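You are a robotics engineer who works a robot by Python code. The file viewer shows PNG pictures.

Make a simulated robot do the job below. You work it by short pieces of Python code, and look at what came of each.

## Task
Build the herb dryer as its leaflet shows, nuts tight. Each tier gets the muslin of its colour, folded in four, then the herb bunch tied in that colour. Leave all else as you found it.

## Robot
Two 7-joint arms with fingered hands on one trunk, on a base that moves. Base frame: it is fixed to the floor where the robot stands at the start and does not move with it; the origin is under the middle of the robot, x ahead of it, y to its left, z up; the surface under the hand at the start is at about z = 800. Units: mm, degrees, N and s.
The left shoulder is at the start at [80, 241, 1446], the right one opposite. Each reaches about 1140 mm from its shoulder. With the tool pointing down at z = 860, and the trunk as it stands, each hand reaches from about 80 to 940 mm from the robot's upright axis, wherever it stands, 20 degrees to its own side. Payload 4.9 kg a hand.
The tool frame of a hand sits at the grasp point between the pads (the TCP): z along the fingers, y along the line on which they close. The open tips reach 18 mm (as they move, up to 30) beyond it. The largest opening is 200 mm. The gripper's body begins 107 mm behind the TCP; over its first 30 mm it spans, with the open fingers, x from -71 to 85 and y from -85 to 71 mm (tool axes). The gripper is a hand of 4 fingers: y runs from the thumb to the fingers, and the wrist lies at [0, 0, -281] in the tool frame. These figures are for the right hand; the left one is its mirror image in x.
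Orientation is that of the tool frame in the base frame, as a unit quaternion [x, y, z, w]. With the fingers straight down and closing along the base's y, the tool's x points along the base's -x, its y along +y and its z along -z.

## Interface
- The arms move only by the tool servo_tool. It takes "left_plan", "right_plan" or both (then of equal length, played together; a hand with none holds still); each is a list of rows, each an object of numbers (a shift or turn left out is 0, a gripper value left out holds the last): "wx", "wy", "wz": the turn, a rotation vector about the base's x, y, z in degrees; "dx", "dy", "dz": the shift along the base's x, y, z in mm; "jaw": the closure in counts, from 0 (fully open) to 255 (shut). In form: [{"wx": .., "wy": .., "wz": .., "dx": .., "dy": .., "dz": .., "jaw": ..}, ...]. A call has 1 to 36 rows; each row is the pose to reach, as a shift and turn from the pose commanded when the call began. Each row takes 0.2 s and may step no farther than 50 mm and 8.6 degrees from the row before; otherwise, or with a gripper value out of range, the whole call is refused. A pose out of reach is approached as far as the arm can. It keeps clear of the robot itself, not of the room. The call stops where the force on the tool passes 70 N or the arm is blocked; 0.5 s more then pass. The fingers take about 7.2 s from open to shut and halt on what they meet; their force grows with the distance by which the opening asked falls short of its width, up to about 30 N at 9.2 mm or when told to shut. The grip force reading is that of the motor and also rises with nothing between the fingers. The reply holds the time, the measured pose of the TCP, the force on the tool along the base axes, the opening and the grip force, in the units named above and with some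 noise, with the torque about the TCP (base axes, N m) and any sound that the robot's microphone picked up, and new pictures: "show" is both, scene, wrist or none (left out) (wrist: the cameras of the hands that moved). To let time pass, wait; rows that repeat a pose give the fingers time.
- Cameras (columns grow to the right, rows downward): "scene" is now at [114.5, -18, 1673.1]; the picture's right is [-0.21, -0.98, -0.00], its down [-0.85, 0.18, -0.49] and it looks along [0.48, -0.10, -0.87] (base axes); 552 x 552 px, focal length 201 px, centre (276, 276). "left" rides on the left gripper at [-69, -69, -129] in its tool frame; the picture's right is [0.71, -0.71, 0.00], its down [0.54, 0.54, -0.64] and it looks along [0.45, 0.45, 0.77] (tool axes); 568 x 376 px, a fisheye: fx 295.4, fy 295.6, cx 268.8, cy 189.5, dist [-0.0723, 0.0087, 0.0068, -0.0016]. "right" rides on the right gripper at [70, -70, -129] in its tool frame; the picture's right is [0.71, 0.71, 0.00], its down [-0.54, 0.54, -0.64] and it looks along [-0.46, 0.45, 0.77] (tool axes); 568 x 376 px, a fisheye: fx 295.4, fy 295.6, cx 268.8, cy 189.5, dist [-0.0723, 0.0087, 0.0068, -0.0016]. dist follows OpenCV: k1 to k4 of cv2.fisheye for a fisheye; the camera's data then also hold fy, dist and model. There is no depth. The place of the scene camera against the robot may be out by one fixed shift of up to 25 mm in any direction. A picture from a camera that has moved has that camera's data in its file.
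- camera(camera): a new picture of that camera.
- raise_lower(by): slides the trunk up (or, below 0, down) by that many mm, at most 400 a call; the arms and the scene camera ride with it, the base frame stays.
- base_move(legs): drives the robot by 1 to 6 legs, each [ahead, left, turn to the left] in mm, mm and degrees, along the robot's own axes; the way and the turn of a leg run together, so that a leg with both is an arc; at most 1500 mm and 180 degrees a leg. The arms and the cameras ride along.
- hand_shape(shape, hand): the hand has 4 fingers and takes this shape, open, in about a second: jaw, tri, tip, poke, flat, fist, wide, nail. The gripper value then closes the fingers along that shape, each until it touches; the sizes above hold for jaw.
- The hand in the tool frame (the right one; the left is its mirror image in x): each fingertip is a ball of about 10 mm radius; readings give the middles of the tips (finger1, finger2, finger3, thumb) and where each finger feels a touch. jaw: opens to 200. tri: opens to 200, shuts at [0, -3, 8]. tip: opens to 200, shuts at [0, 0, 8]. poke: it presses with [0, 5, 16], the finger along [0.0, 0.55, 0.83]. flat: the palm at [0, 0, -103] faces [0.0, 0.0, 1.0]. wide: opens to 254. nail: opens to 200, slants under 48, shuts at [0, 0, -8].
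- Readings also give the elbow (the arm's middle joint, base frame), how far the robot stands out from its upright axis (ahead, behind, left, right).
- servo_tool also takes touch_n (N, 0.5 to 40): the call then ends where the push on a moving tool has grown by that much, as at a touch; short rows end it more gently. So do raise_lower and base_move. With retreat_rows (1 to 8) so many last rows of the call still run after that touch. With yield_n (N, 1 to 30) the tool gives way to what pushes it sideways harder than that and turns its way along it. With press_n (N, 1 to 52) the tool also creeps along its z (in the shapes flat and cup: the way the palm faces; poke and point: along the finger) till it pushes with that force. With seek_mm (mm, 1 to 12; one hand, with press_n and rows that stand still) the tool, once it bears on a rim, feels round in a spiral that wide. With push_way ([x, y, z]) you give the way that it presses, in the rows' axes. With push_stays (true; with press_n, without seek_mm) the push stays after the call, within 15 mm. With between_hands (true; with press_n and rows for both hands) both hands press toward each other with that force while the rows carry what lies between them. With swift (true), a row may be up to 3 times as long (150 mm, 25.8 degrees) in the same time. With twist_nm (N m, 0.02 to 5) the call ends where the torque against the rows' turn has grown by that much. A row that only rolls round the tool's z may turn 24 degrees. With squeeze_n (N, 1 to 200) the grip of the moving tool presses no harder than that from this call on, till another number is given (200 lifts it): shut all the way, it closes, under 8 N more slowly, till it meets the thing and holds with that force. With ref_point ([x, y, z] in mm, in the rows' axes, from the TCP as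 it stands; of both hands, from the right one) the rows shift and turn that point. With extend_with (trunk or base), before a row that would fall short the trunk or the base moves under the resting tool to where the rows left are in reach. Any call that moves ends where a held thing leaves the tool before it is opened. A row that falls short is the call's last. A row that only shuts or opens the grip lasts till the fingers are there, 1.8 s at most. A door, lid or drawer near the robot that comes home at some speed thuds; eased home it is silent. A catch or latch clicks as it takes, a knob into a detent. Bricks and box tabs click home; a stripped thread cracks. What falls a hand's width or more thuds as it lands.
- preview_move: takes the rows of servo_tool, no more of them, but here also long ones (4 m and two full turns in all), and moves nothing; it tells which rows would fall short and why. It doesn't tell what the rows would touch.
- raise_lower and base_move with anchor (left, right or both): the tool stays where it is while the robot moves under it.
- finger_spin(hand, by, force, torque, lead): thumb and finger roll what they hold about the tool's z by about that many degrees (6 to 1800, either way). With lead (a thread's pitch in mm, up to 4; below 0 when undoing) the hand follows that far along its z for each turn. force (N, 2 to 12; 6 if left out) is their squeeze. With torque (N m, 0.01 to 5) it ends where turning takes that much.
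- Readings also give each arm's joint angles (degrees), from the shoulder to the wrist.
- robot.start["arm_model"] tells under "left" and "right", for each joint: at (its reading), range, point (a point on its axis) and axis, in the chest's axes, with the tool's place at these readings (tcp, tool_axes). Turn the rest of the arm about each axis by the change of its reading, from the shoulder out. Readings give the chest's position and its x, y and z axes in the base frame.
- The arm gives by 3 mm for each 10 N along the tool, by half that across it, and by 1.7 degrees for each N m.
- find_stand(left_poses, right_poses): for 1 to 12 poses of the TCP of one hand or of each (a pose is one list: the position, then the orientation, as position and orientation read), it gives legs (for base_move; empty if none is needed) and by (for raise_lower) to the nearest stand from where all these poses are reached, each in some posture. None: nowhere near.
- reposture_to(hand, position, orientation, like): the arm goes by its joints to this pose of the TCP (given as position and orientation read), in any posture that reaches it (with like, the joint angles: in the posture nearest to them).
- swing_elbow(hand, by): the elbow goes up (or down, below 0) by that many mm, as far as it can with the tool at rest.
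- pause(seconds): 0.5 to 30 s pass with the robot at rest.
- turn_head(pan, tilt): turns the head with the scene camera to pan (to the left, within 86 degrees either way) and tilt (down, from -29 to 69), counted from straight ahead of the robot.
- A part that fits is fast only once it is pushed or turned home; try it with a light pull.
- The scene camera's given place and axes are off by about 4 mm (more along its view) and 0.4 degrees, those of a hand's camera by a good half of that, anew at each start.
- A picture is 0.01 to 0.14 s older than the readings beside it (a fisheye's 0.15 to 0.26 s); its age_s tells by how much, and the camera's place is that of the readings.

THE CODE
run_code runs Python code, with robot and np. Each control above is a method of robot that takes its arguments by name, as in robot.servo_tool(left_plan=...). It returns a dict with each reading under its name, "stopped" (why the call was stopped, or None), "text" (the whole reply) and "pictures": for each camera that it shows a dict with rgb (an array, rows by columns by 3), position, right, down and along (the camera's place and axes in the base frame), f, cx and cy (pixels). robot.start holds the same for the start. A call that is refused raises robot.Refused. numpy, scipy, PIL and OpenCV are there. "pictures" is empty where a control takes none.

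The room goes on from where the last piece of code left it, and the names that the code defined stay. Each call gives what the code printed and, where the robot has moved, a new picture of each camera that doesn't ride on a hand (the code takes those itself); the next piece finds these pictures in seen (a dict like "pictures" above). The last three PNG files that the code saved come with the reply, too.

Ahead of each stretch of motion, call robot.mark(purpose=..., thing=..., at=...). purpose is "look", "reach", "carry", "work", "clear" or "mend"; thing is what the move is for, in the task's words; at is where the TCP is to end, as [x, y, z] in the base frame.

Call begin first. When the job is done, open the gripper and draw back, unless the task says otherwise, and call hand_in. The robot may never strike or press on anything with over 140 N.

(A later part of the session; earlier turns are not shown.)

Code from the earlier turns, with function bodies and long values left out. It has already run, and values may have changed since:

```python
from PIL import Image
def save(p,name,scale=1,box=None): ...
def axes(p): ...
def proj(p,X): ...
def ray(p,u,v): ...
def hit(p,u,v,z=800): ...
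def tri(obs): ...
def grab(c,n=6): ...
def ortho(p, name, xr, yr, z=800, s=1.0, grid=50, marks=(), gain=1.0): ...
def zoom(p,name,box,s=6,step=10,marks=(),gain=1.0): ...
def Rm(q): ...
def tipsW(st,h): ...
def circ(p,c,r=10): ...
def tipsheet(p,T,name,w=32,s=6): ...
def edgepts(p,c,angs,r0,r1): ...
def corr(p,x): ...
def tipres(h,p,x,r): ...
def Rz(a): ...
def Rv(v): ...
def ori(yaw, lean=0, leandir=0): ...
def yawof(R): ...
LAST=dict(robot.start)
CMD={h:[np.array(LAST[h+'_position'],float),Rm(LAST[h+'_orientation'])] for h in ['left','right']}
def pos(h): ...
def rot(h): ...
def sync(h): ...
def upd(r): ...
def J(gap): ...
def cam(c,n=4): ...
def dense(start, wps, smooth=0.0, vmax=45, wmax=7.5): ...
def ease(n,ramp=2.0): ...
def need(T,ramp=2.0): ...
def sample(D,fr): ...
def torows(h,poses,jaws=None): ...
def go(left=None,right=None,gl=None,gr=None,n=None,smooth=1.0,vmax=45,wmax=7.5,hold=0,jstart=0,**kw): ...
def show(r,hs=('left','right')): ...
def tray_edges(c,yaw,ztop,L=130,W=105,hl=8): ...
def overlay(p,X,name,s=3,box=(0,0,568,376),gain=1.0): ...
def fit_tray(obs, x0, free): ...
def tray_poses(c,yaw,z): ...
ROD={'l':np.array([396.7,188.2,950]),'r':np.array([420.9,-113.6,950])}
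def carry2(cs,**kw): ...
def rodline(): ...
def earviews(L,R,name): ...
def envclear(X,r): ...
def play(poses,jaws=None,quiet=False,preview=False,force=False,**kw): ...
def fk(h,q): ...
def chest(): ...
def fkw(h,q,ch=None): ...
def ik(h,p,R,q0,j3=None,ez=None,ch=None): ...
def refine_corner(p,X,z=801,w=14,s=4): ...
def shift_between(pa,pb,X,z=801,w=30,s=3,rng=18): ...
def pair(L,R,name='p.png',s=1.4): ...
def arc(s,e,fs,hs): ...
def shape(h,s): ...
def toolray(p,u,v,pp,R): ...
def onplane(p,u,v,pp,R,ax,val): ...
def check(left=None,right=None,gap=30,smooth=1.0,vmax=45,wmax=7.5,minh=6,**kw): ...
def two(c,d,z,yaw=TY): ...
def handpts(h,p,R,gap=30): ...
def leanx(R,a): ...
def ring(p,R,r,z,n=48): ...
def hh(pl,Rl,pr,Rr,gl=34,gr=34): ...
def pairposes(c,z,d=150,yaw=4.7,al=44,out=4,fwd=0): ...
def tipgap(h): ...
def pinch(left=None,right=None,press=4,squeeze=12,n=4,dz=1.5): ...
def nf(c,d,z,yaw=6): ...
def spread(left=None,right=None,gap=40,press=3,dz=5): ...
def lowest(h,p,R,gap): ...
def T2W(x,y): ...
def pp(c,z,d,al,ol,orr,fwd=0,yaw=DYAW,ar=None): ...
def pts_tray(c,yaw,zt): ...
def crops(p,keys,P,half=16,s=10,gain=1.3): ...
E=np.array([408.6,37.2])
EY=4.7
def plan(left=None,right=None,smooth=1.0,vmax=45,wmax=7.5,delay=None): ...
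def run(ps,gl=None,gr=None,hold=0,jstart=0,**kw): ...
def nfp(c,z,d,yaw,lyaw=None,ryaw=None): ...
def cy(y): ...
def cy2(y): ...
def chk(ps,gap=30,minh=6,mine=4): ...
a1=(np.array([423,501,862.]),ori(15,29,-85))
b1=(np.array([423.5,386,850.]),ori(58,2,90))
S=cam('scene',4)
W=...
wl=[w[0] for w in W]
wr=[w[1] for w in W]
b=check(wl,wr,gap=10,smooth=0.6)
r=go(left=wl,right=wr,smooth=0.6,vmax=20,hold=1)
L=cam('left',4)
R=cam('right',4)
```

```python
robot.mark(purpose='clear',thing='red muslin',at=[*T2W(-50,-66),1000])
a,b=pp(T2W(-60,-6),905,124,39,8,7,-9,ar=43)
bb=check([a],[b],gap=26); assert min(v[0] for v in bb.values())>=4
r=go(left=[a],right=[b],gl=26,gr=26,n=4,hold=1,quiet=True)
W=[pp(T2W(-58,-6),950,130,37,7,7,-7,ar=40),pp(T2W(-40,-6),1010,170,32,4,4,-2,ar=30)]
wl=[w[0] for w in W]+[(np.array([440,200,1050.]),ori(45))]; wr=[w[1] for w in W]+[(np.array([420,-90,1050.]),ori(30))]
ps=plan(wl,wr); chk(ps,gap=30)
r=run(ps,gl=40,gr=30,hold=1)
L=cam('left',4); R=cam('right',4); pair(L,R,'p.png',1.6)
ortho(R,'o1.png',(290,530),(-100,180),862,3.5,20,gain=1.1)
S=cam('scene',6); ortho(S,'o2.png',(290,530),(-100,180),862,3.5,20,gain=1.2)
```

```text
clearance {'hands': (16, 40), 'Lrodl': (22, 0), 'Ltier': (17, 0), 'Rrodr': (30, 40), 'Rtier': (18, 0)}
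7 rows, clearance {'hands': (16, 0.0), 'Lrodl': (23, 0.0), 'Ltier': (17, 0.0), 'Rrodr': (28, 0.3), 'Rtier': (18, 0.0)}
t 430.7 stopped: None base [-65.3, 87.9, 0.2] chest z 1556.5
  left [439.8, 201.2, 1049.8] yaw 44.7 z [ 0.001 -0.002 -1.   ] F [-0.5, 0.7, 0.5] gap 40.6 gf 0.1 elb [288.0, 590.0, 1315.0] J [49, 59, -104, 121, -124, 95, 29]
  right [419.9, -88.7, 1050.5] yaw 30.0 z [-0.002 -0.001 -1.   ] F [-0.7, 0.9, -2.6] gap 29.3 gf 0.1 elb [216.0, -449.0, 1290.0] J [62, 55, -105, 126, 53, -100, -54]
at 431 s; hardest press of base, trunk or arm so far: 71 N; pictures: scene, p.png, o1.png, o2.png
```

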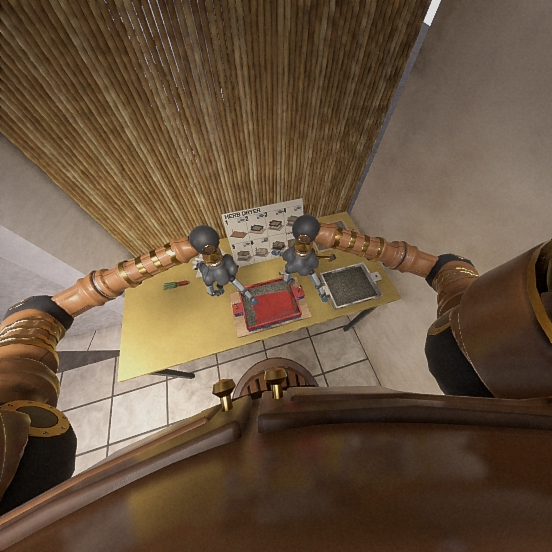

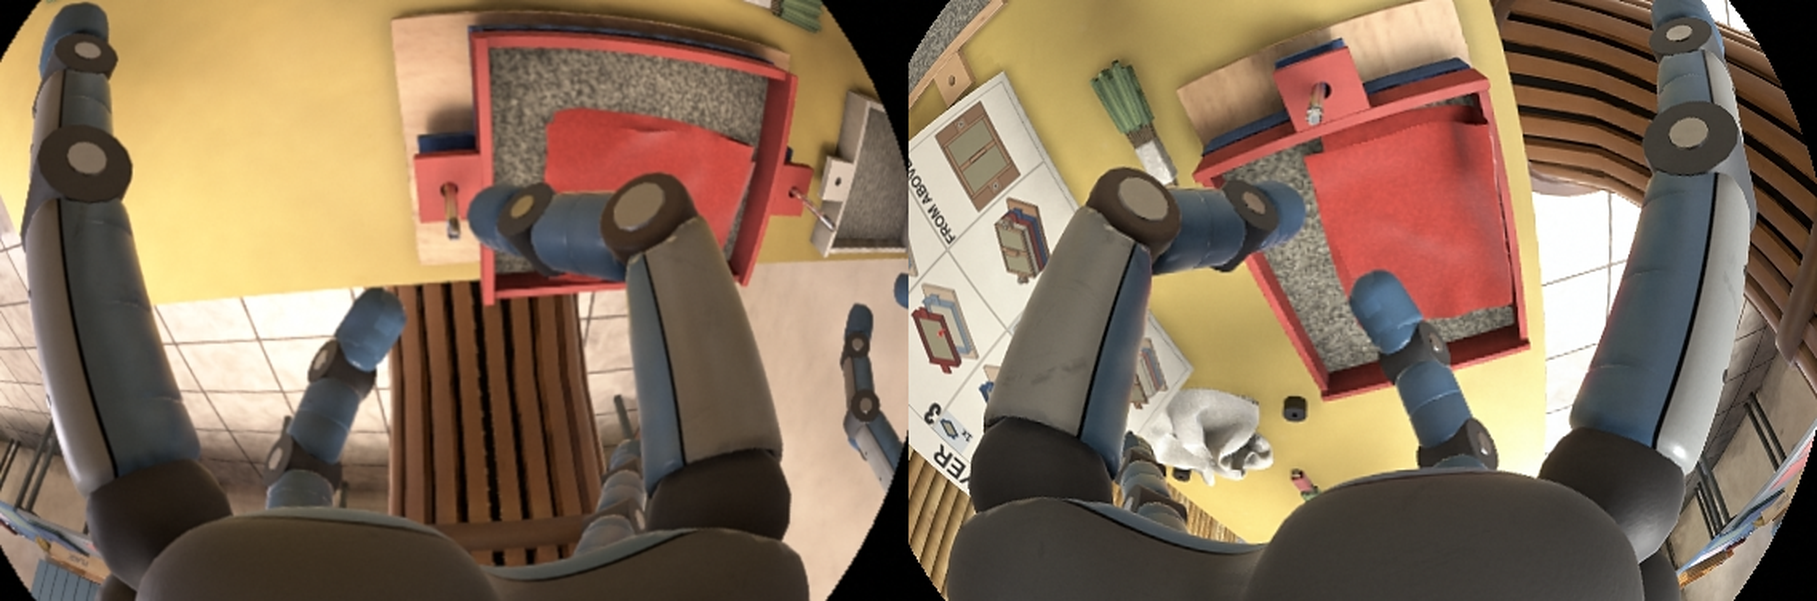

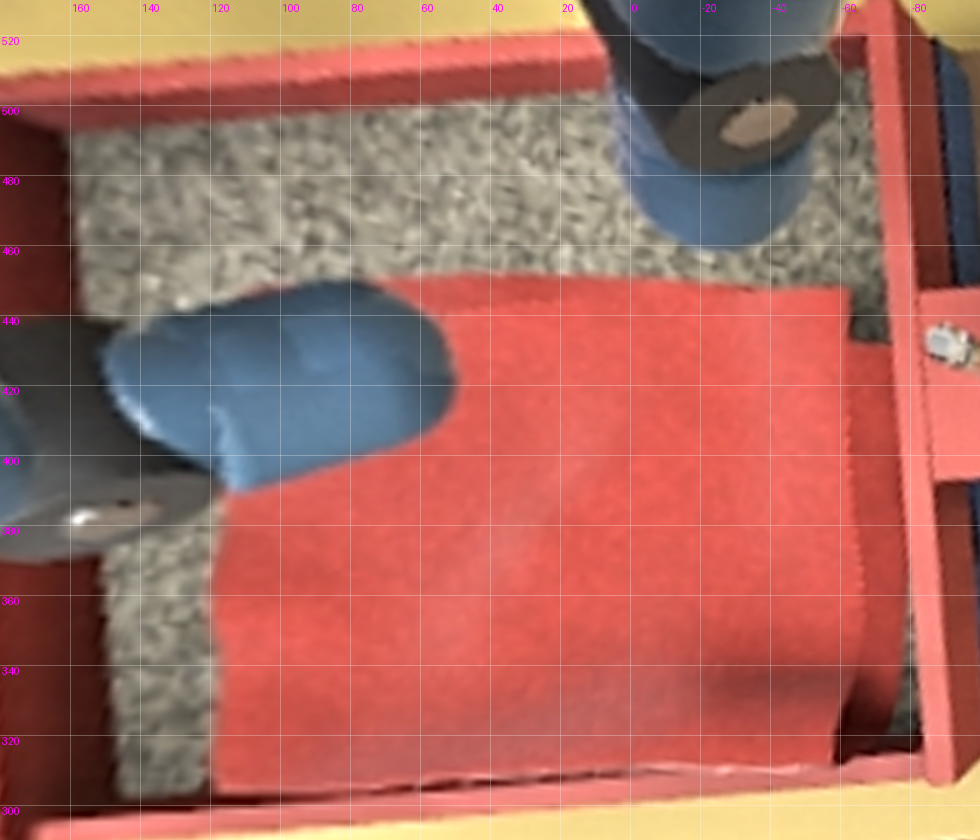

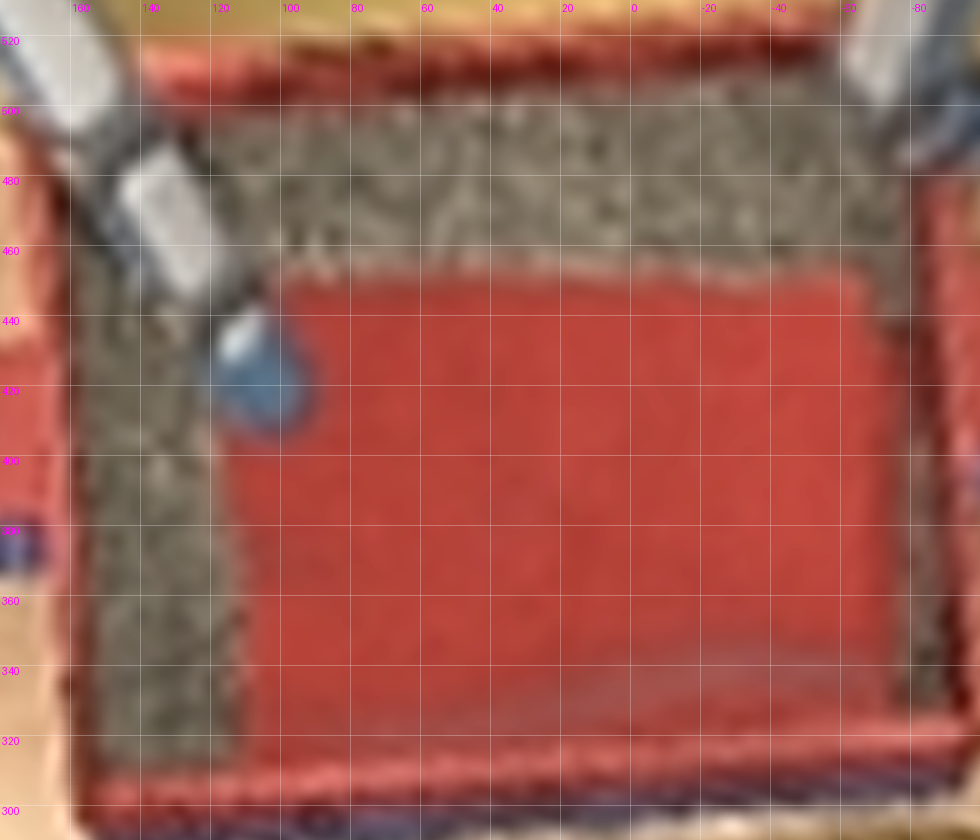

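```python
robot.mark(purpose='work',thing='red muslin',at=[450,14,883])
wr=[((422,-10,1010),ori(12)),((428,12,930),ori(3)),((428,12,888),ori(3))]
wl=[((560,380,1000),ori(75)),((622,478,910),ori(90)),((625,483,868),ori(91))]
ps=plan(wl,wr,smooth=0.8); chk(ps,gap={'left':42,'right':66})
chk({'right':[(np.array([428,12,882.]),ori(3)),(np.array([428,12,882.]),ori(3)),(np.array([451,14,882.]),ori(3))]},gap=66)
r=run(ps,gl=42,gr=66,quiet=True)
r=go(right=[(CMD['right'][0]-[0,0,3],None)],n=4,press_n=4,quiet=True); print(pos('right'),LAST['right_ft_force'])
r=go(right=[(CMD['right'][0]+[23,1.5,0],None)],n=5,hold=1,press_n=4)
L=cam('left',4); R=cam('right',4); pair(L,R,'p.png',1.6)
ortho(L,'o2.png',(560,700),(410,600),814,4,10,marks=[tuple(t) for t in tipsW(LAST,'left')[[1,3]]])
```

```text
11 rows, clearance {'hands': (96, 3.0), 'Rtier': (20, 7.0)}
3 rows, clearance {'hands': (54, 2.0), 'Rrodr': (25, 0.7), 'Rtier': (4, 3.0)}
[427.8  13.2 881.3] [0.2, 0.1, -0.2]
t 436.8 stopped: None base [-65.3, 87.9, 0.2] chest z 1556.2
  right [450.3, 15.3, 879.3] yaw 3.0 z [ 0.  0. -1.] F [-1.4, 0.4, 3.3] gap 67.0 gf 0.1 elb [218.0, -330.0, 1200.0] J [50, 39, -106, 102, 37, -89, -33]
at 437 s; hardest press of base, trunk or arm so far: 71 N; pictures: scene, p.png, o2.png
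```

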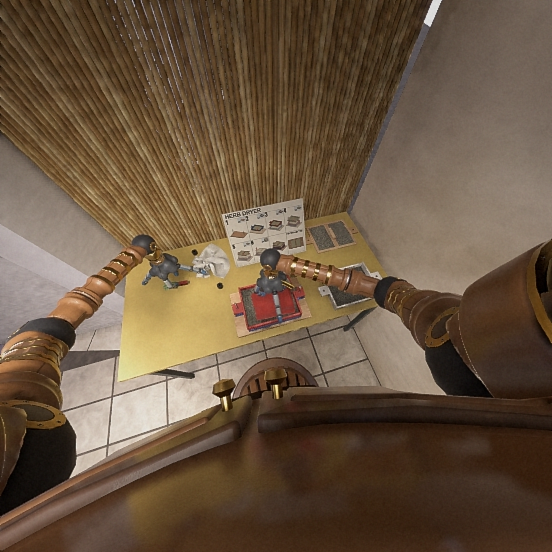

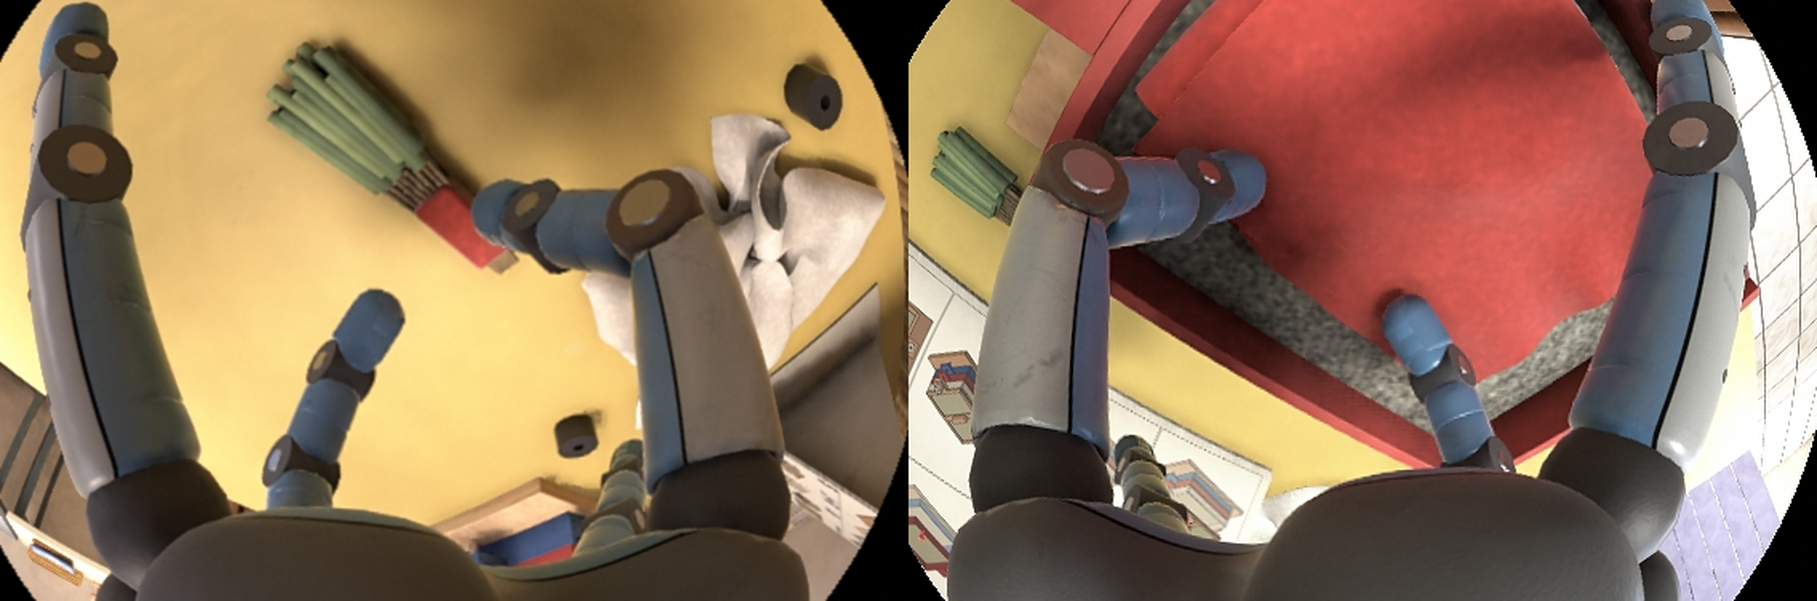

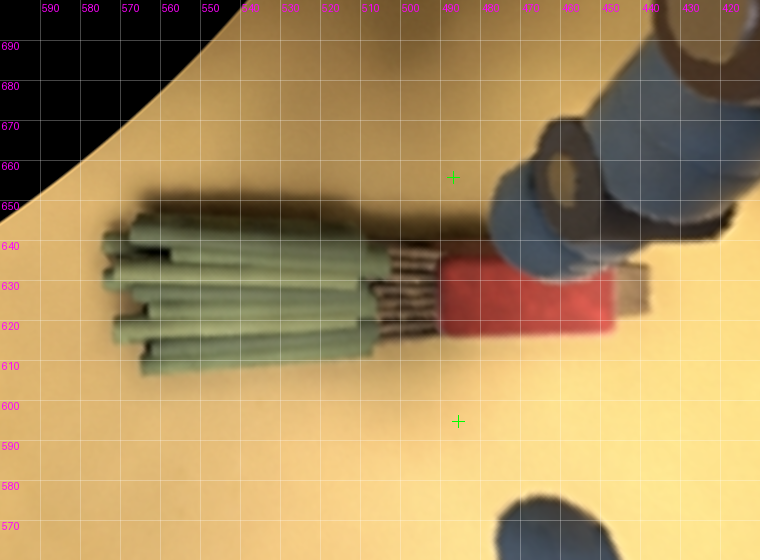

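```python
robot.mark(purpose='reach',thing='herb bunch tied in red',at=[626,481,820])
sync('right'); d=np.array([626,481])-pos('left')[:2]; c=CMD['left'][0][:2]+d
wr=[((450,14,925),None),((455,-10,1000),ori(10)),((480,-150,1075),ori(40)),((480,-300,1080),ori(70))]
wl=[((*c,842),ori(91)),((*c,819.8),ori(91))]
ps=plan(wl,wr,smooth=0.6); ps['left']=plan(wl,None,smooth=0.5,vmax=20)['left']; ps['left']+=[ps['left'][-1]]*(len(ps['right'])-len(ps['left'])); chk(ps,gap={'left':42,'right':60},mine=2)
r=run(ps,gr=30,jstart=3)
r=go(left=[(CMD['left'][0],None)],gl=11,n=3,hold=2,squeeze_n=6)
print(tipgap('left'))
S=cam('scene',6); ortho(S,'o2.png',(290,530),(-100,180),862,3.5,20,gain=1.2)
```

```text
13 rows, clearance {'hands': (296, 0.0), 'Ltable': (1, 4.0), 'Rtier': (2, 0.0)}
t 440.5 stopped: None base [-65.3, 87.9, 0.2] chest z 1556.2
  left [626.2, 479.4, 819.9] yaw 90.9 z [-0.001 -0.001 -1.   ] F [-1.6, 0.5, -0.6] gap 43.5 gf 0.0 elb [255.0, 577.0, 1269.0] J [52, 51, -96, 64, -125, 69, 21]
  right [480.2, -300.3, 1078.1] yaw 70.2 z [ 0.  0. -1.] F [-0.6, -0.1, -2.3] gap 29.3 gf 0.1 elb [145.0, -549.0, 1397.0] J [77, 70, -104, 117, 66, -87, -118]
t 442.4 stopped: None base [-65.3, 87.9, 0.2] chest z 1556.2
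  left [626.2, 479.4, 820.0] yaw 90.9 z [-0.001 -0.001 -1.   ] F [-0.6, 0.9, -0.2] gap 21.4 gf 6.6 elb [254.0, 577.0, 1269.0] J [52, 51, -96, 64, -125, 69, 21]
   > left_touch: [-, [0.1, 13.1, 8.0], -, [-1.7, -13.3, 8.2]]
42.5
at 442 s; hardest press of base, trunk or arm so far: 71 N; pictures: scene, o2.png
```

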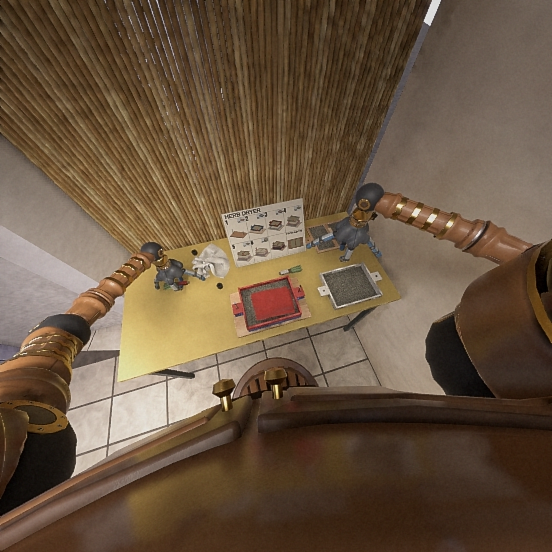

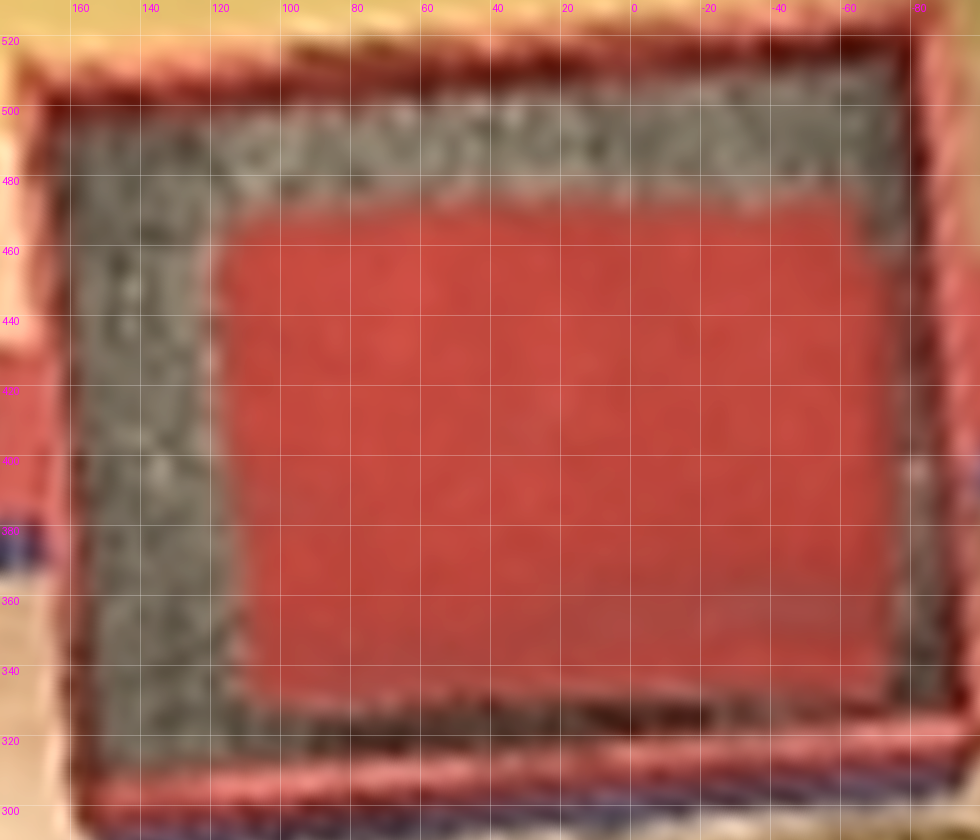

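```python
robot.mark(purpose='carry',thing='herb bunch tied in red',at=[*T2W(-10,-55),885])
c=T2W(-10,-55)
wl=[((624,478,900),ori(90)),((570,390,990),ori(82)),((460,120,1015),ori(68)),((*T2W(-10,-45),985),ori(65)),((*c,920),ori(65))]
ps=plan(wl+[((*c,884),ori(65))]); chk(ps,gap={'left':14,'right':30}); chk({'left':[(np.array([*c,884.]),ori(65))]*2},gap=36,mine=-999)
r=go(left=wl,quiet=True)
print(tipgap('left'),LAST['left_finger_force'])
r=go(left=[((*c,884),None)],vmax=20,touch_n=6,hold=1)
L=cam('left',3); save(L,'l.png',2)
print(min(envclear(*handpts('left',pos('left'),rot('left'),36)).values()))
```

```text
19 rows, clearance {'hands': (119, 17.0), 'Lrodr': (39, 19.0), 'Ltier': (14, 19.0), 'Ltable': (1, 0.0)}
2 rows, clearance {'hands': (131, 2.0), 'Lrodl': (18, 0.7), 'Ltier': (-13, 0.7), 'Lboard': (28, 0.7), 'Ltable': (1, 0.0)}
42.5 6.1
t 449.2 stopped: None base [-65.3, 87.9, 0.2] chest z 1555.3
  left [403.0, -16.8, 884.3] yaw 64.8 z [ 0.001  0.003 -1.   ] F [-1.7, 0.7, 0.1] gap 21.3 gf 6.1 elb [311.0, 387.0, 1225.0] J [18, 43, -100, 94, -138, 86, 56]
   > left_touch: [-, [0.4, 12.3, 7.6], -, [-1.1, -13.3, 7.8]]
28.468561137166326
at 449 s; hardest press of base, trunk or arm so far: 71 N; pictures: scene, l.png
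```

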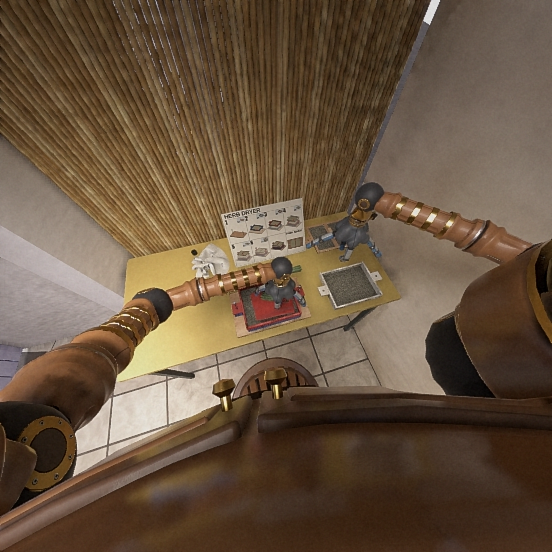

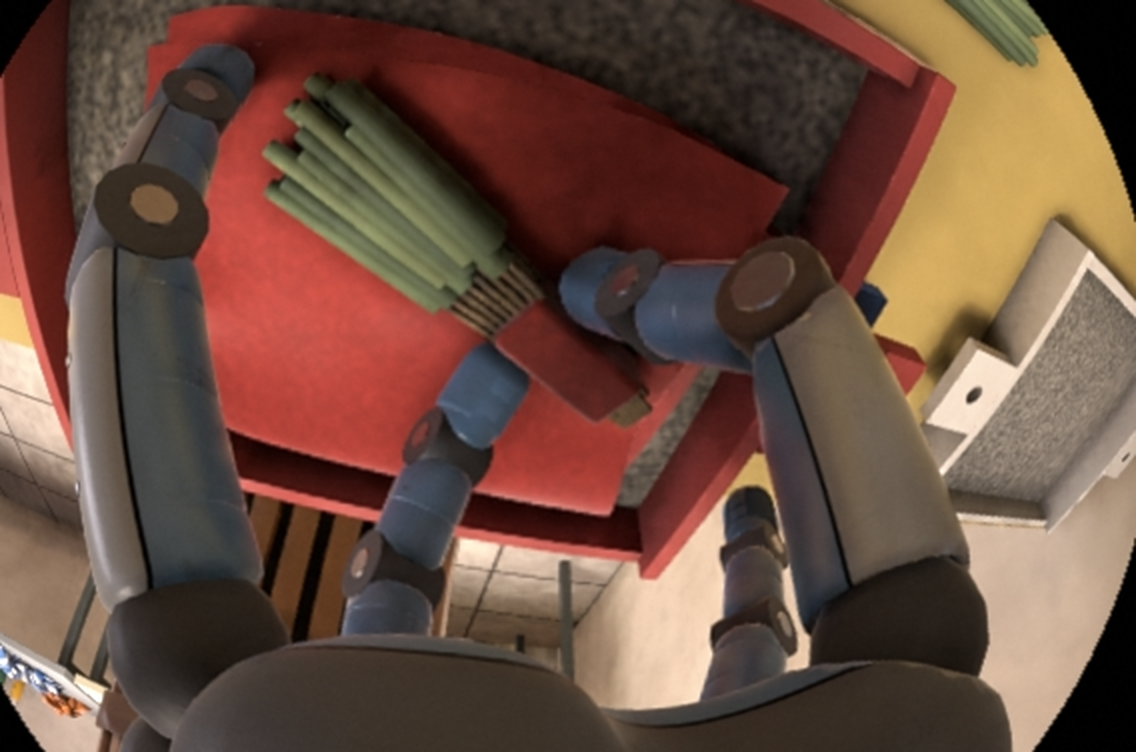

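```python
robot.mark(purpose='clear',thing='herb bunch tied in red',at=[403,-17,1000])
r=go(left=[(CMD['left'][0],None)],gl=36,n=3,quiet=True)
robot.mark(purpose='reach',thing='white tier',at=[434,-402,890])
wl=[((403,-17,930),ori(65)),((400,-20,1010),ori(52)),((340,-80,1130),ori(-10))]
ps=plan(wl); chk(ps,gap=34)
r=run(ps,gl=30,jstart=4,quiet=True)
r=upd(robot.raise_lower(by=-122)); sync('left'); sync('right')
r=upd(robot.base_move(legs=[[53,2,0]])); show(r); sync('left'); sync('right')
a,b=tray_poses((434,-403),4.75,890)
wl=[((345,-200,1000),ori(-68)),(a[0]+[0,25,45],ori(-83)),a]
wr=[((555,-370,945),ori(90)),(b[0]+[5,0,25],ori(94.75)),b]
ps=plan(wl,wr); chk(ps,gap=30)
r=run(ps,hold=1)
L=cam('left',8); R=cam('right',8); pair(L,R,'p.png',1.6)
P=pts_tray((434,-403),4.75,835.8)
A=crops(L,['nr','nl','fl','hl'],P,gain=1.0); B=crops(R,['fr','fl','nl','hl'],P,gain=0.9)
Image.fromarray(np.vstack([A,B])).save('c.png')
S=cam('scene',6); ortho(S,'o2.png',(290,530),(-100,180),862,3,20,gain=1.2)
```

```text
13 rows, clearance {'hands': (65, 13.0), 'Ltier': (29, 0.0)}
t 457.7 stopped: None base [-13.5, 94.1, 0.4] chest z 1433.7
  left [395.2, -75.6, 1007.9] yaw -9.8 z [ 0.  0. -1.] F [-0.2, 1.8, -0.4] gap 28.7 gf 0.1 elb [475.0, 331.0, 1250.0] J [5, 66, -92, 114, -113, 98, 8]
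  right [535.2, -297.9, 955.4] yaw 70.2 z [-0.001  0.002 -1.   ] F [0.5, 0.6, -1.1] gap 29.3 gf 0.0 elb [202.0, -547.0, 1278.0] J [77, 71, -104, 117, 67, -87, -117]
15 rows, clearance {'hands': (55, 7.7)}
t 462.0 stopped: None base [-13.9, 94.0, 0.4] chest z 1433.6
  left [332.9, -411.3, 890.3] yaw -85.1 z [ 0.    -0.003 -1.   ] F [-1.4, 0.2, -0.6] gap 28.7 gf 0.0 elb [319.0, -5.0, 1283.0] J [-48, 70, -90, 45, -104, 76, -81]
  right [534.6, -394.0, 890.9] yaw 94.8 z [-0.001  0.001 -1.   ] F [0.3, -0.7, -2.1] gap 29.3 gf 0.0 elb [169.0, -559.0, 1284.0] J [81, 72, -110, 106, 67, -77, -154]
nr 132.6 11.3
nl 371.5 218.9
fl 226.0 299.6
hl 301.4 275.9
fr 398.8 5.9
fl 162.3 213.7
nl 308.2 295.7
hl 232.4 271.5
at 462 s; hardest press of base, trunk or arm so far: 71 N; pictures: scene, p.png, c.png, o2.png
```

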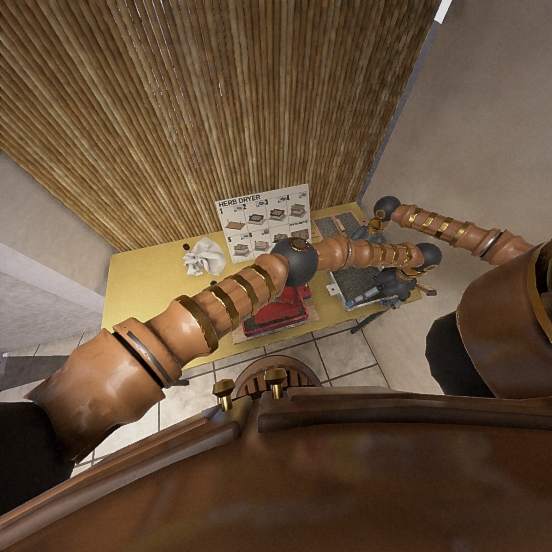

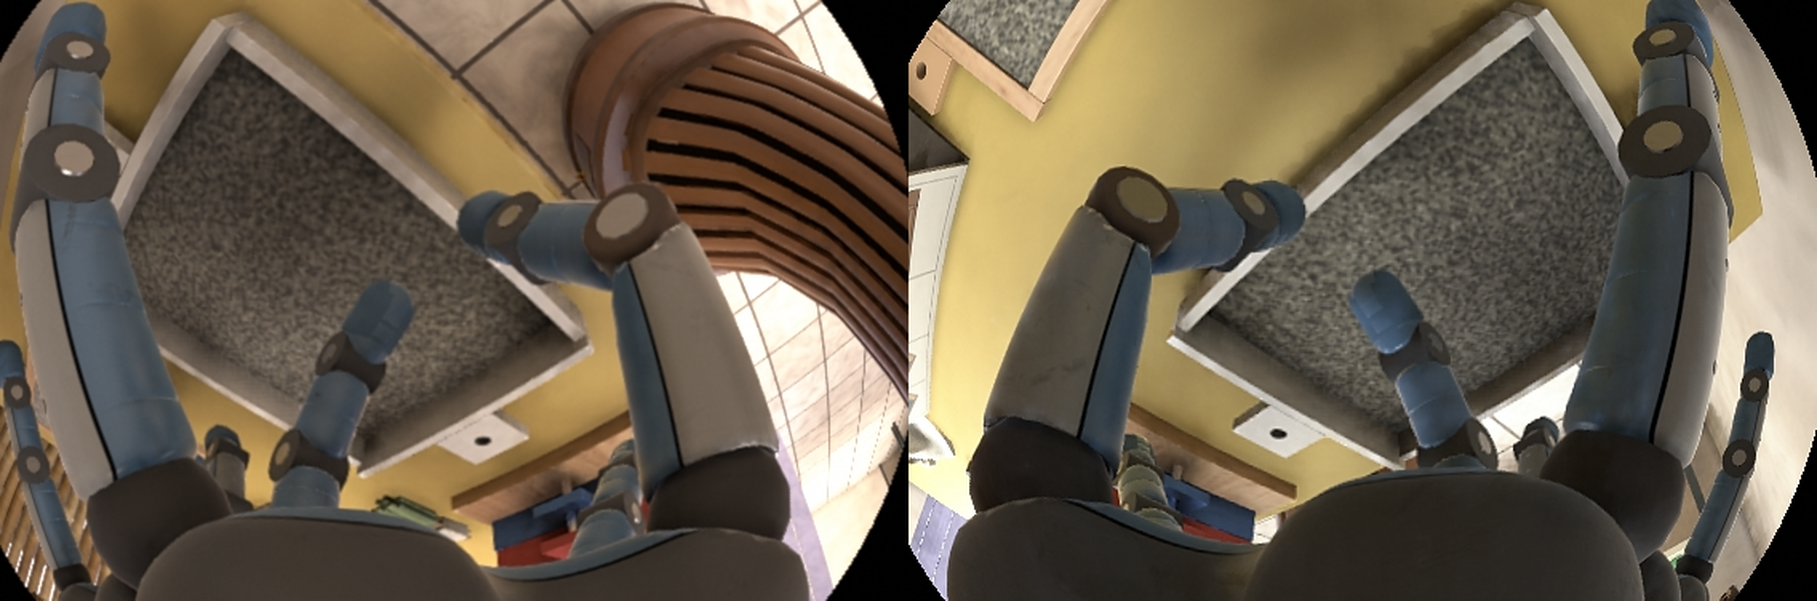

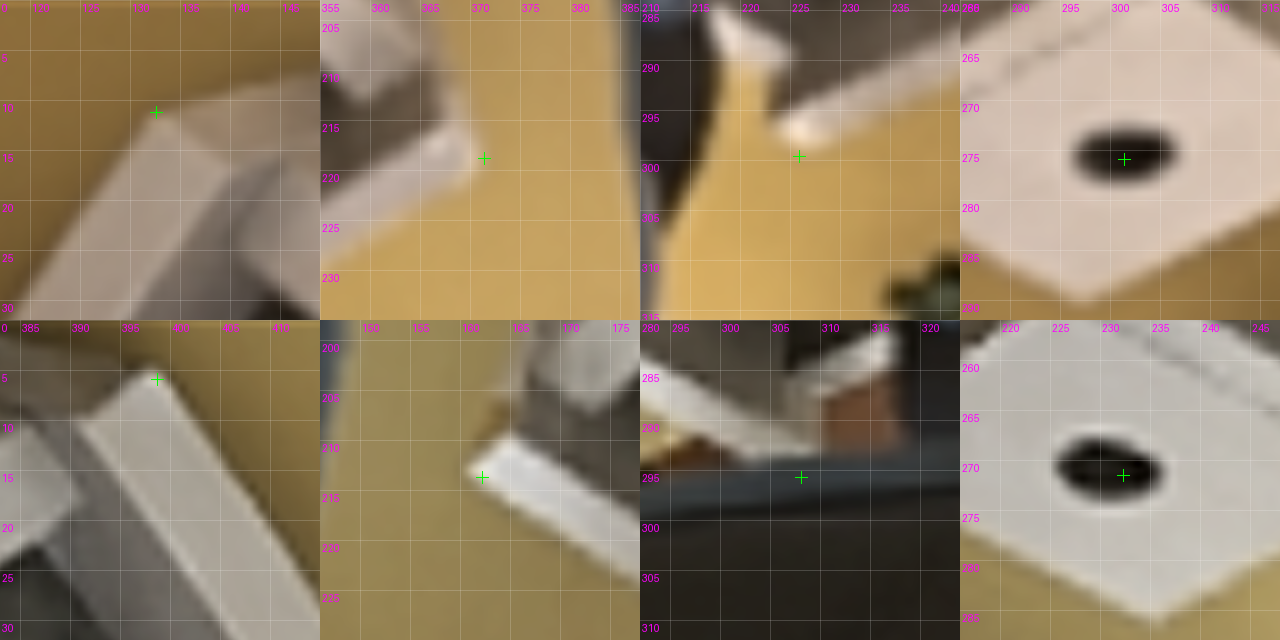

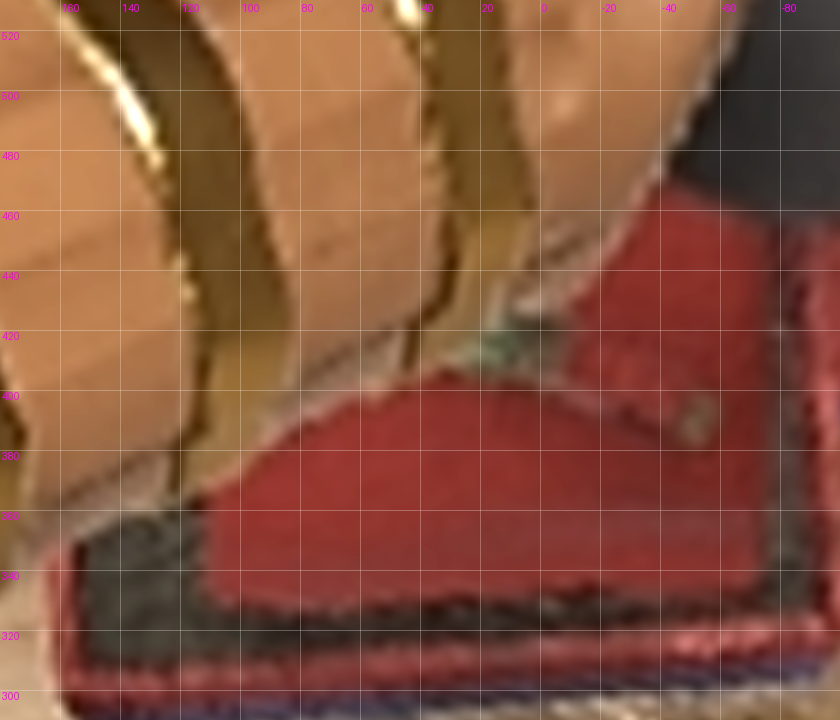

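```python
WC=np.array([434.3,-403.3]); WY=4.75
carry2([(WC,WY,828.8),(WC,WY,1002),(E,EY,1006),(E,EY,917)],preview=True,smooth=0.2)
r=carry2([(WC,WY,855),(WC,WY,828.8)],vmax=25,smooth=0.4,hold=1,quiet=True)
r=go(left=[(CMD['left'][0],None)],right=[(CMD['right'][0],None)],gl=0,gr=0,n=3,hold=2,squeeze_n=18)
print(tipgap('left'),tipgap('right'))
assert LAST['left_finger_force']>12 and LAST['right_finger_force']>12 and min(tipgap('left'),tipgap('right'))>19
robot.mark(purpose='carry',thing='white tier',at=[408.6,37.2,917])
r=carry2([(WC,WY,880),(WC+[0,5],WY,1002),((420,-200),WY,1012),(E+[0,-5],EY,1006),(E,EY,963)],smooth=0.7,hold=2)
L=cam('left',4); R=cam('right',4); pair(L,R,'p.png',1.6)
earviews(L,R,'e.png')
```

```text
every row is in reach
t 466.0 stopped: None base [-13.9, 94.0, 0.4] chest z 1433.6
  left [332.7, -411.9, 828.7] yaw -84.9 z [ 0.    -0.003 -1.   ] F [-0.6, 1.6, -0.7] gap 3.1 gf 18.4 elb [278.0, -21.0, 1258.0] J [-53, 67, -90, 33, -104, 70, -86]
  right [534.4, -394.2, 829.0] yaw 94.8 z [-0.004 -0.002 -1.   ] F [-0.2, 0.0, -1.5] gap 2.5 gf 18.4 elb [173.0, -545.0, 1252.0] J [80, 68, -113, 101, 63, -73, -156]
   > left_touch: [[-129.2, 0.4, -8.8], [0.2, 3.8, 7.7], [131.1, -0.3, -9.1], [-0.3, -3.6, 8.0]]
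   > right_touch: [[128.8, 0.2, -7.4], [-1.1, 4.2, 8.2], [-131.2, 0.9, -7.2], [0.8, -3.8, 8.0]]
20.4 21.1
t 469.8 stopped: None base [-13.9, 94.0, 0.4] chest z 1433.9
  left [307.3, 31.0, 965.0] yaw -85.1 z [ 0.003  0.    -1.   ] F [2.3, 0.9, -1.3] gap 3.0 gf 17.6 elb [481.0, 404.0, 1280.0] J [15, 72, -110, 132, -117, 88, -54]
  right [508.7, 46.4, 963.9] yaw 94.7 z [-0.003 -0.003 -1.   ] F [-1.4, 0.8, -1.5] gap 1.8 gf 18.9 elb [418.9, -358.0, 1252.0] J [36, 67, -101, 118, 65, -92, -101]
   > left_touch: [[-129.2, 0.3, -7.9], [-0.2, 3.8, 8.1], [130.9, 1.2, -8.7], [-0.4, -4.4, 8.9]]
   > right_touch: [[129.0, -0.3, -4.4], [-0.5, 3.2, 9.3], [-131.2, 0.4, -6.6], [-0.3, -3.9, 7.6]]
at 470 s; hardest press of base, trunk or arm so far: 71 N; pictures: scene, p.png, e.png
```

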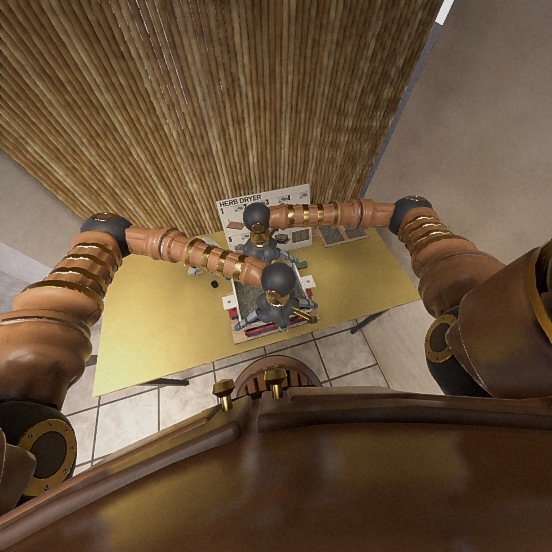

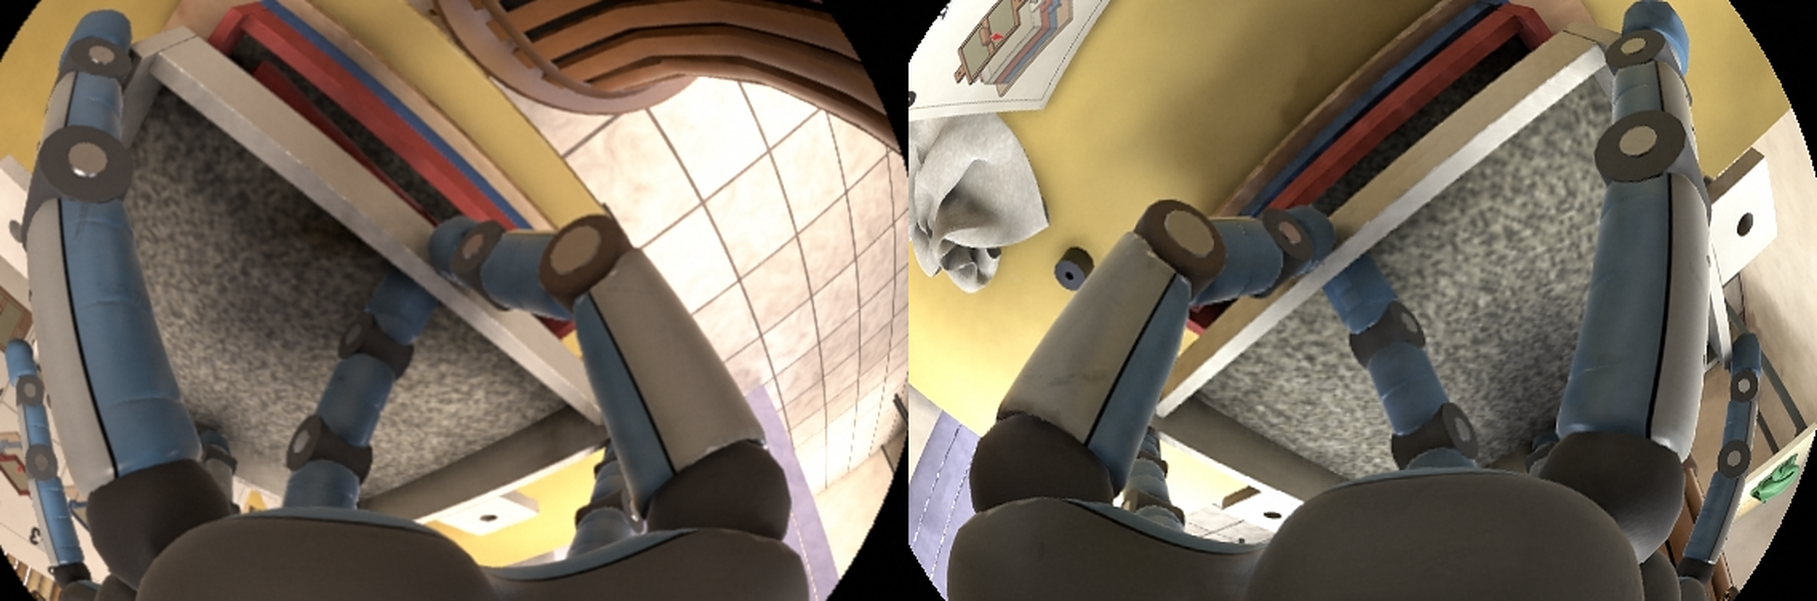

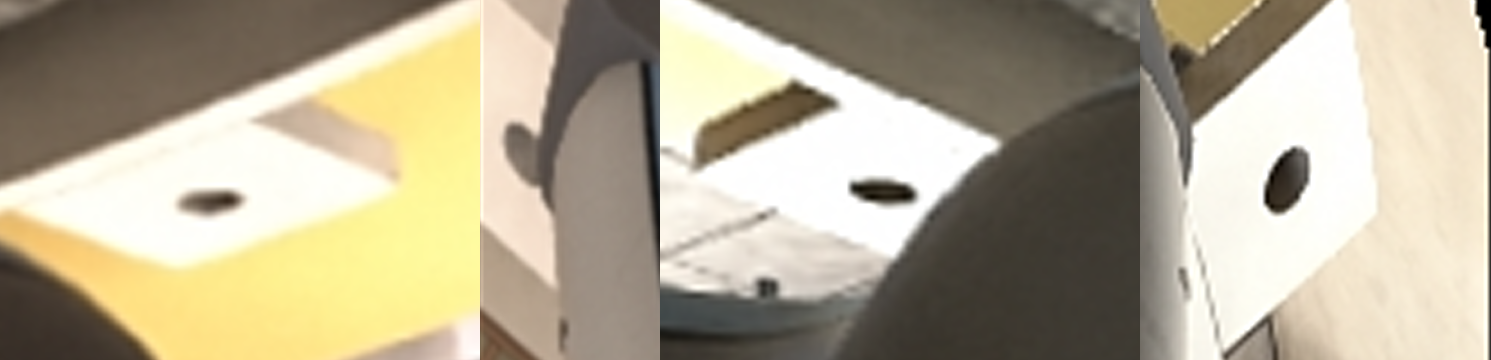

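```python
print(ROD)
print('hl',tri([(L,305.2,323.5),(R,227.2,321.8)]))
print('hr',tri([(L,10.0,144.4),(R,522.7,140.0)]))
# red tier at same stage, approx poses equal
print('red-like hl',tri([(L,307,322.5),(R,229.8,320)]),'hr',tri([(L,9.0,146.5),(R,526.5,139.8)]))
for z in (970,971): print(z,hit(L,305.2,323.5,z).round(1),hit(R,227.2,321.8,z).round(1),hit(R,522.7,140,z).round(1),hit(L,10,144.4,z).round(1))
print(CMD['left'][0],CMD['right'][0])
```

```text
{'l': array([396.7, 188.2, 950. ]), 'r': array([ 420.9, -113.6,  950. ])}
hl (array([396.08100394, 190.61417845, 970.34116811]), array([0.3, 0.3]))
hr (array([ 420.06649121, -112.10335416,  970.03620898]), array([0.3, 0.3]))
red-like hl (array([393.84388775, 189.88026586, 968.86329832]), array([1.5, 1.5])) hr (array([ 421.08304605, -112.9202267 ,  972.11868558]), array([1.7, 1.7]))
970 [396.8 191.9 970. ] [395.9 190.7 970. ] [ 419.8 -112.5  970. ] [ 419.8 -111.8  970. ]
971 [395.5 189.9 971. ] [397.4 189.  971. ] [ 421.1 -111.8  971. ] [ 418.4 -111.2  971. ]
[308.03928767  28.93240448 963.        ] [509.16071233  45.46759552 963.        ]
at 470 s; hardest press of base, trunk or arm so far: 71 N; pictures: none, as the robot has not moved
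```

```python
E2=E+[0.7,-1.9]
r=carry2([(E2,EY,959),(E2,EY,935),(E2+[-0.3,0],4.8,913)],vmax=6,touch_n=7,hold=1,smooth=0.3)
L=cam('left',3); R=cam('right',3); pair(L,R,'p.png',1.6); earviews(L,R,'e.png')
```

```text
t 472.7 stopped: stopped in row 11 (right hand): the force on the tool changed by as much as was asked; the commanded pose now lies on the row's line, as far along as the tool got base [-13.9, 94.0, 0.4] chest z 1433.5
  left [307.9, 28.5, 917.5] yaw -85.1 z [ 0.001 -0.001 -1.   ] F [-0.1, 1.7, -2.1] gap 3.1 gf 17.9 elb [473.0, 404.0, 1258.0] J [15, 69, -115, 128, -122, 85, -56]
  right [509.1, 44.5, 919.5] yaw 94.8 z [-0.001 -0.01  -1.   ] F [-1.3, 0.3, 0.2] gap 1.1 gf 18.1 elb [413.0, -355.0, 1236.0] J [37, 65, -105, 115, 61, -89, -102]
   > left_touch: [[-129.0, -0.1, -8.7], [0.3, 4.1, 8.4], [130.9, 0.1, -8.8], [-0.4, -4.4, 7.9]]
   > right_touch: [[128.7, -0.3, -4.9], [-0.9, 4.0, 8.1], [-131.5, 0.5, -7.9], [0.4, -4.3, 8.1]]
   > stopped in row 11 (right hand): the force on the tool changed by as much as was asked; the commanded pose now lies on the row's line, as far along as the tool got
at 473 s; hardest press of base, trunk or arm so far: 71 N; pictures: scene, p.png, e.png
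```

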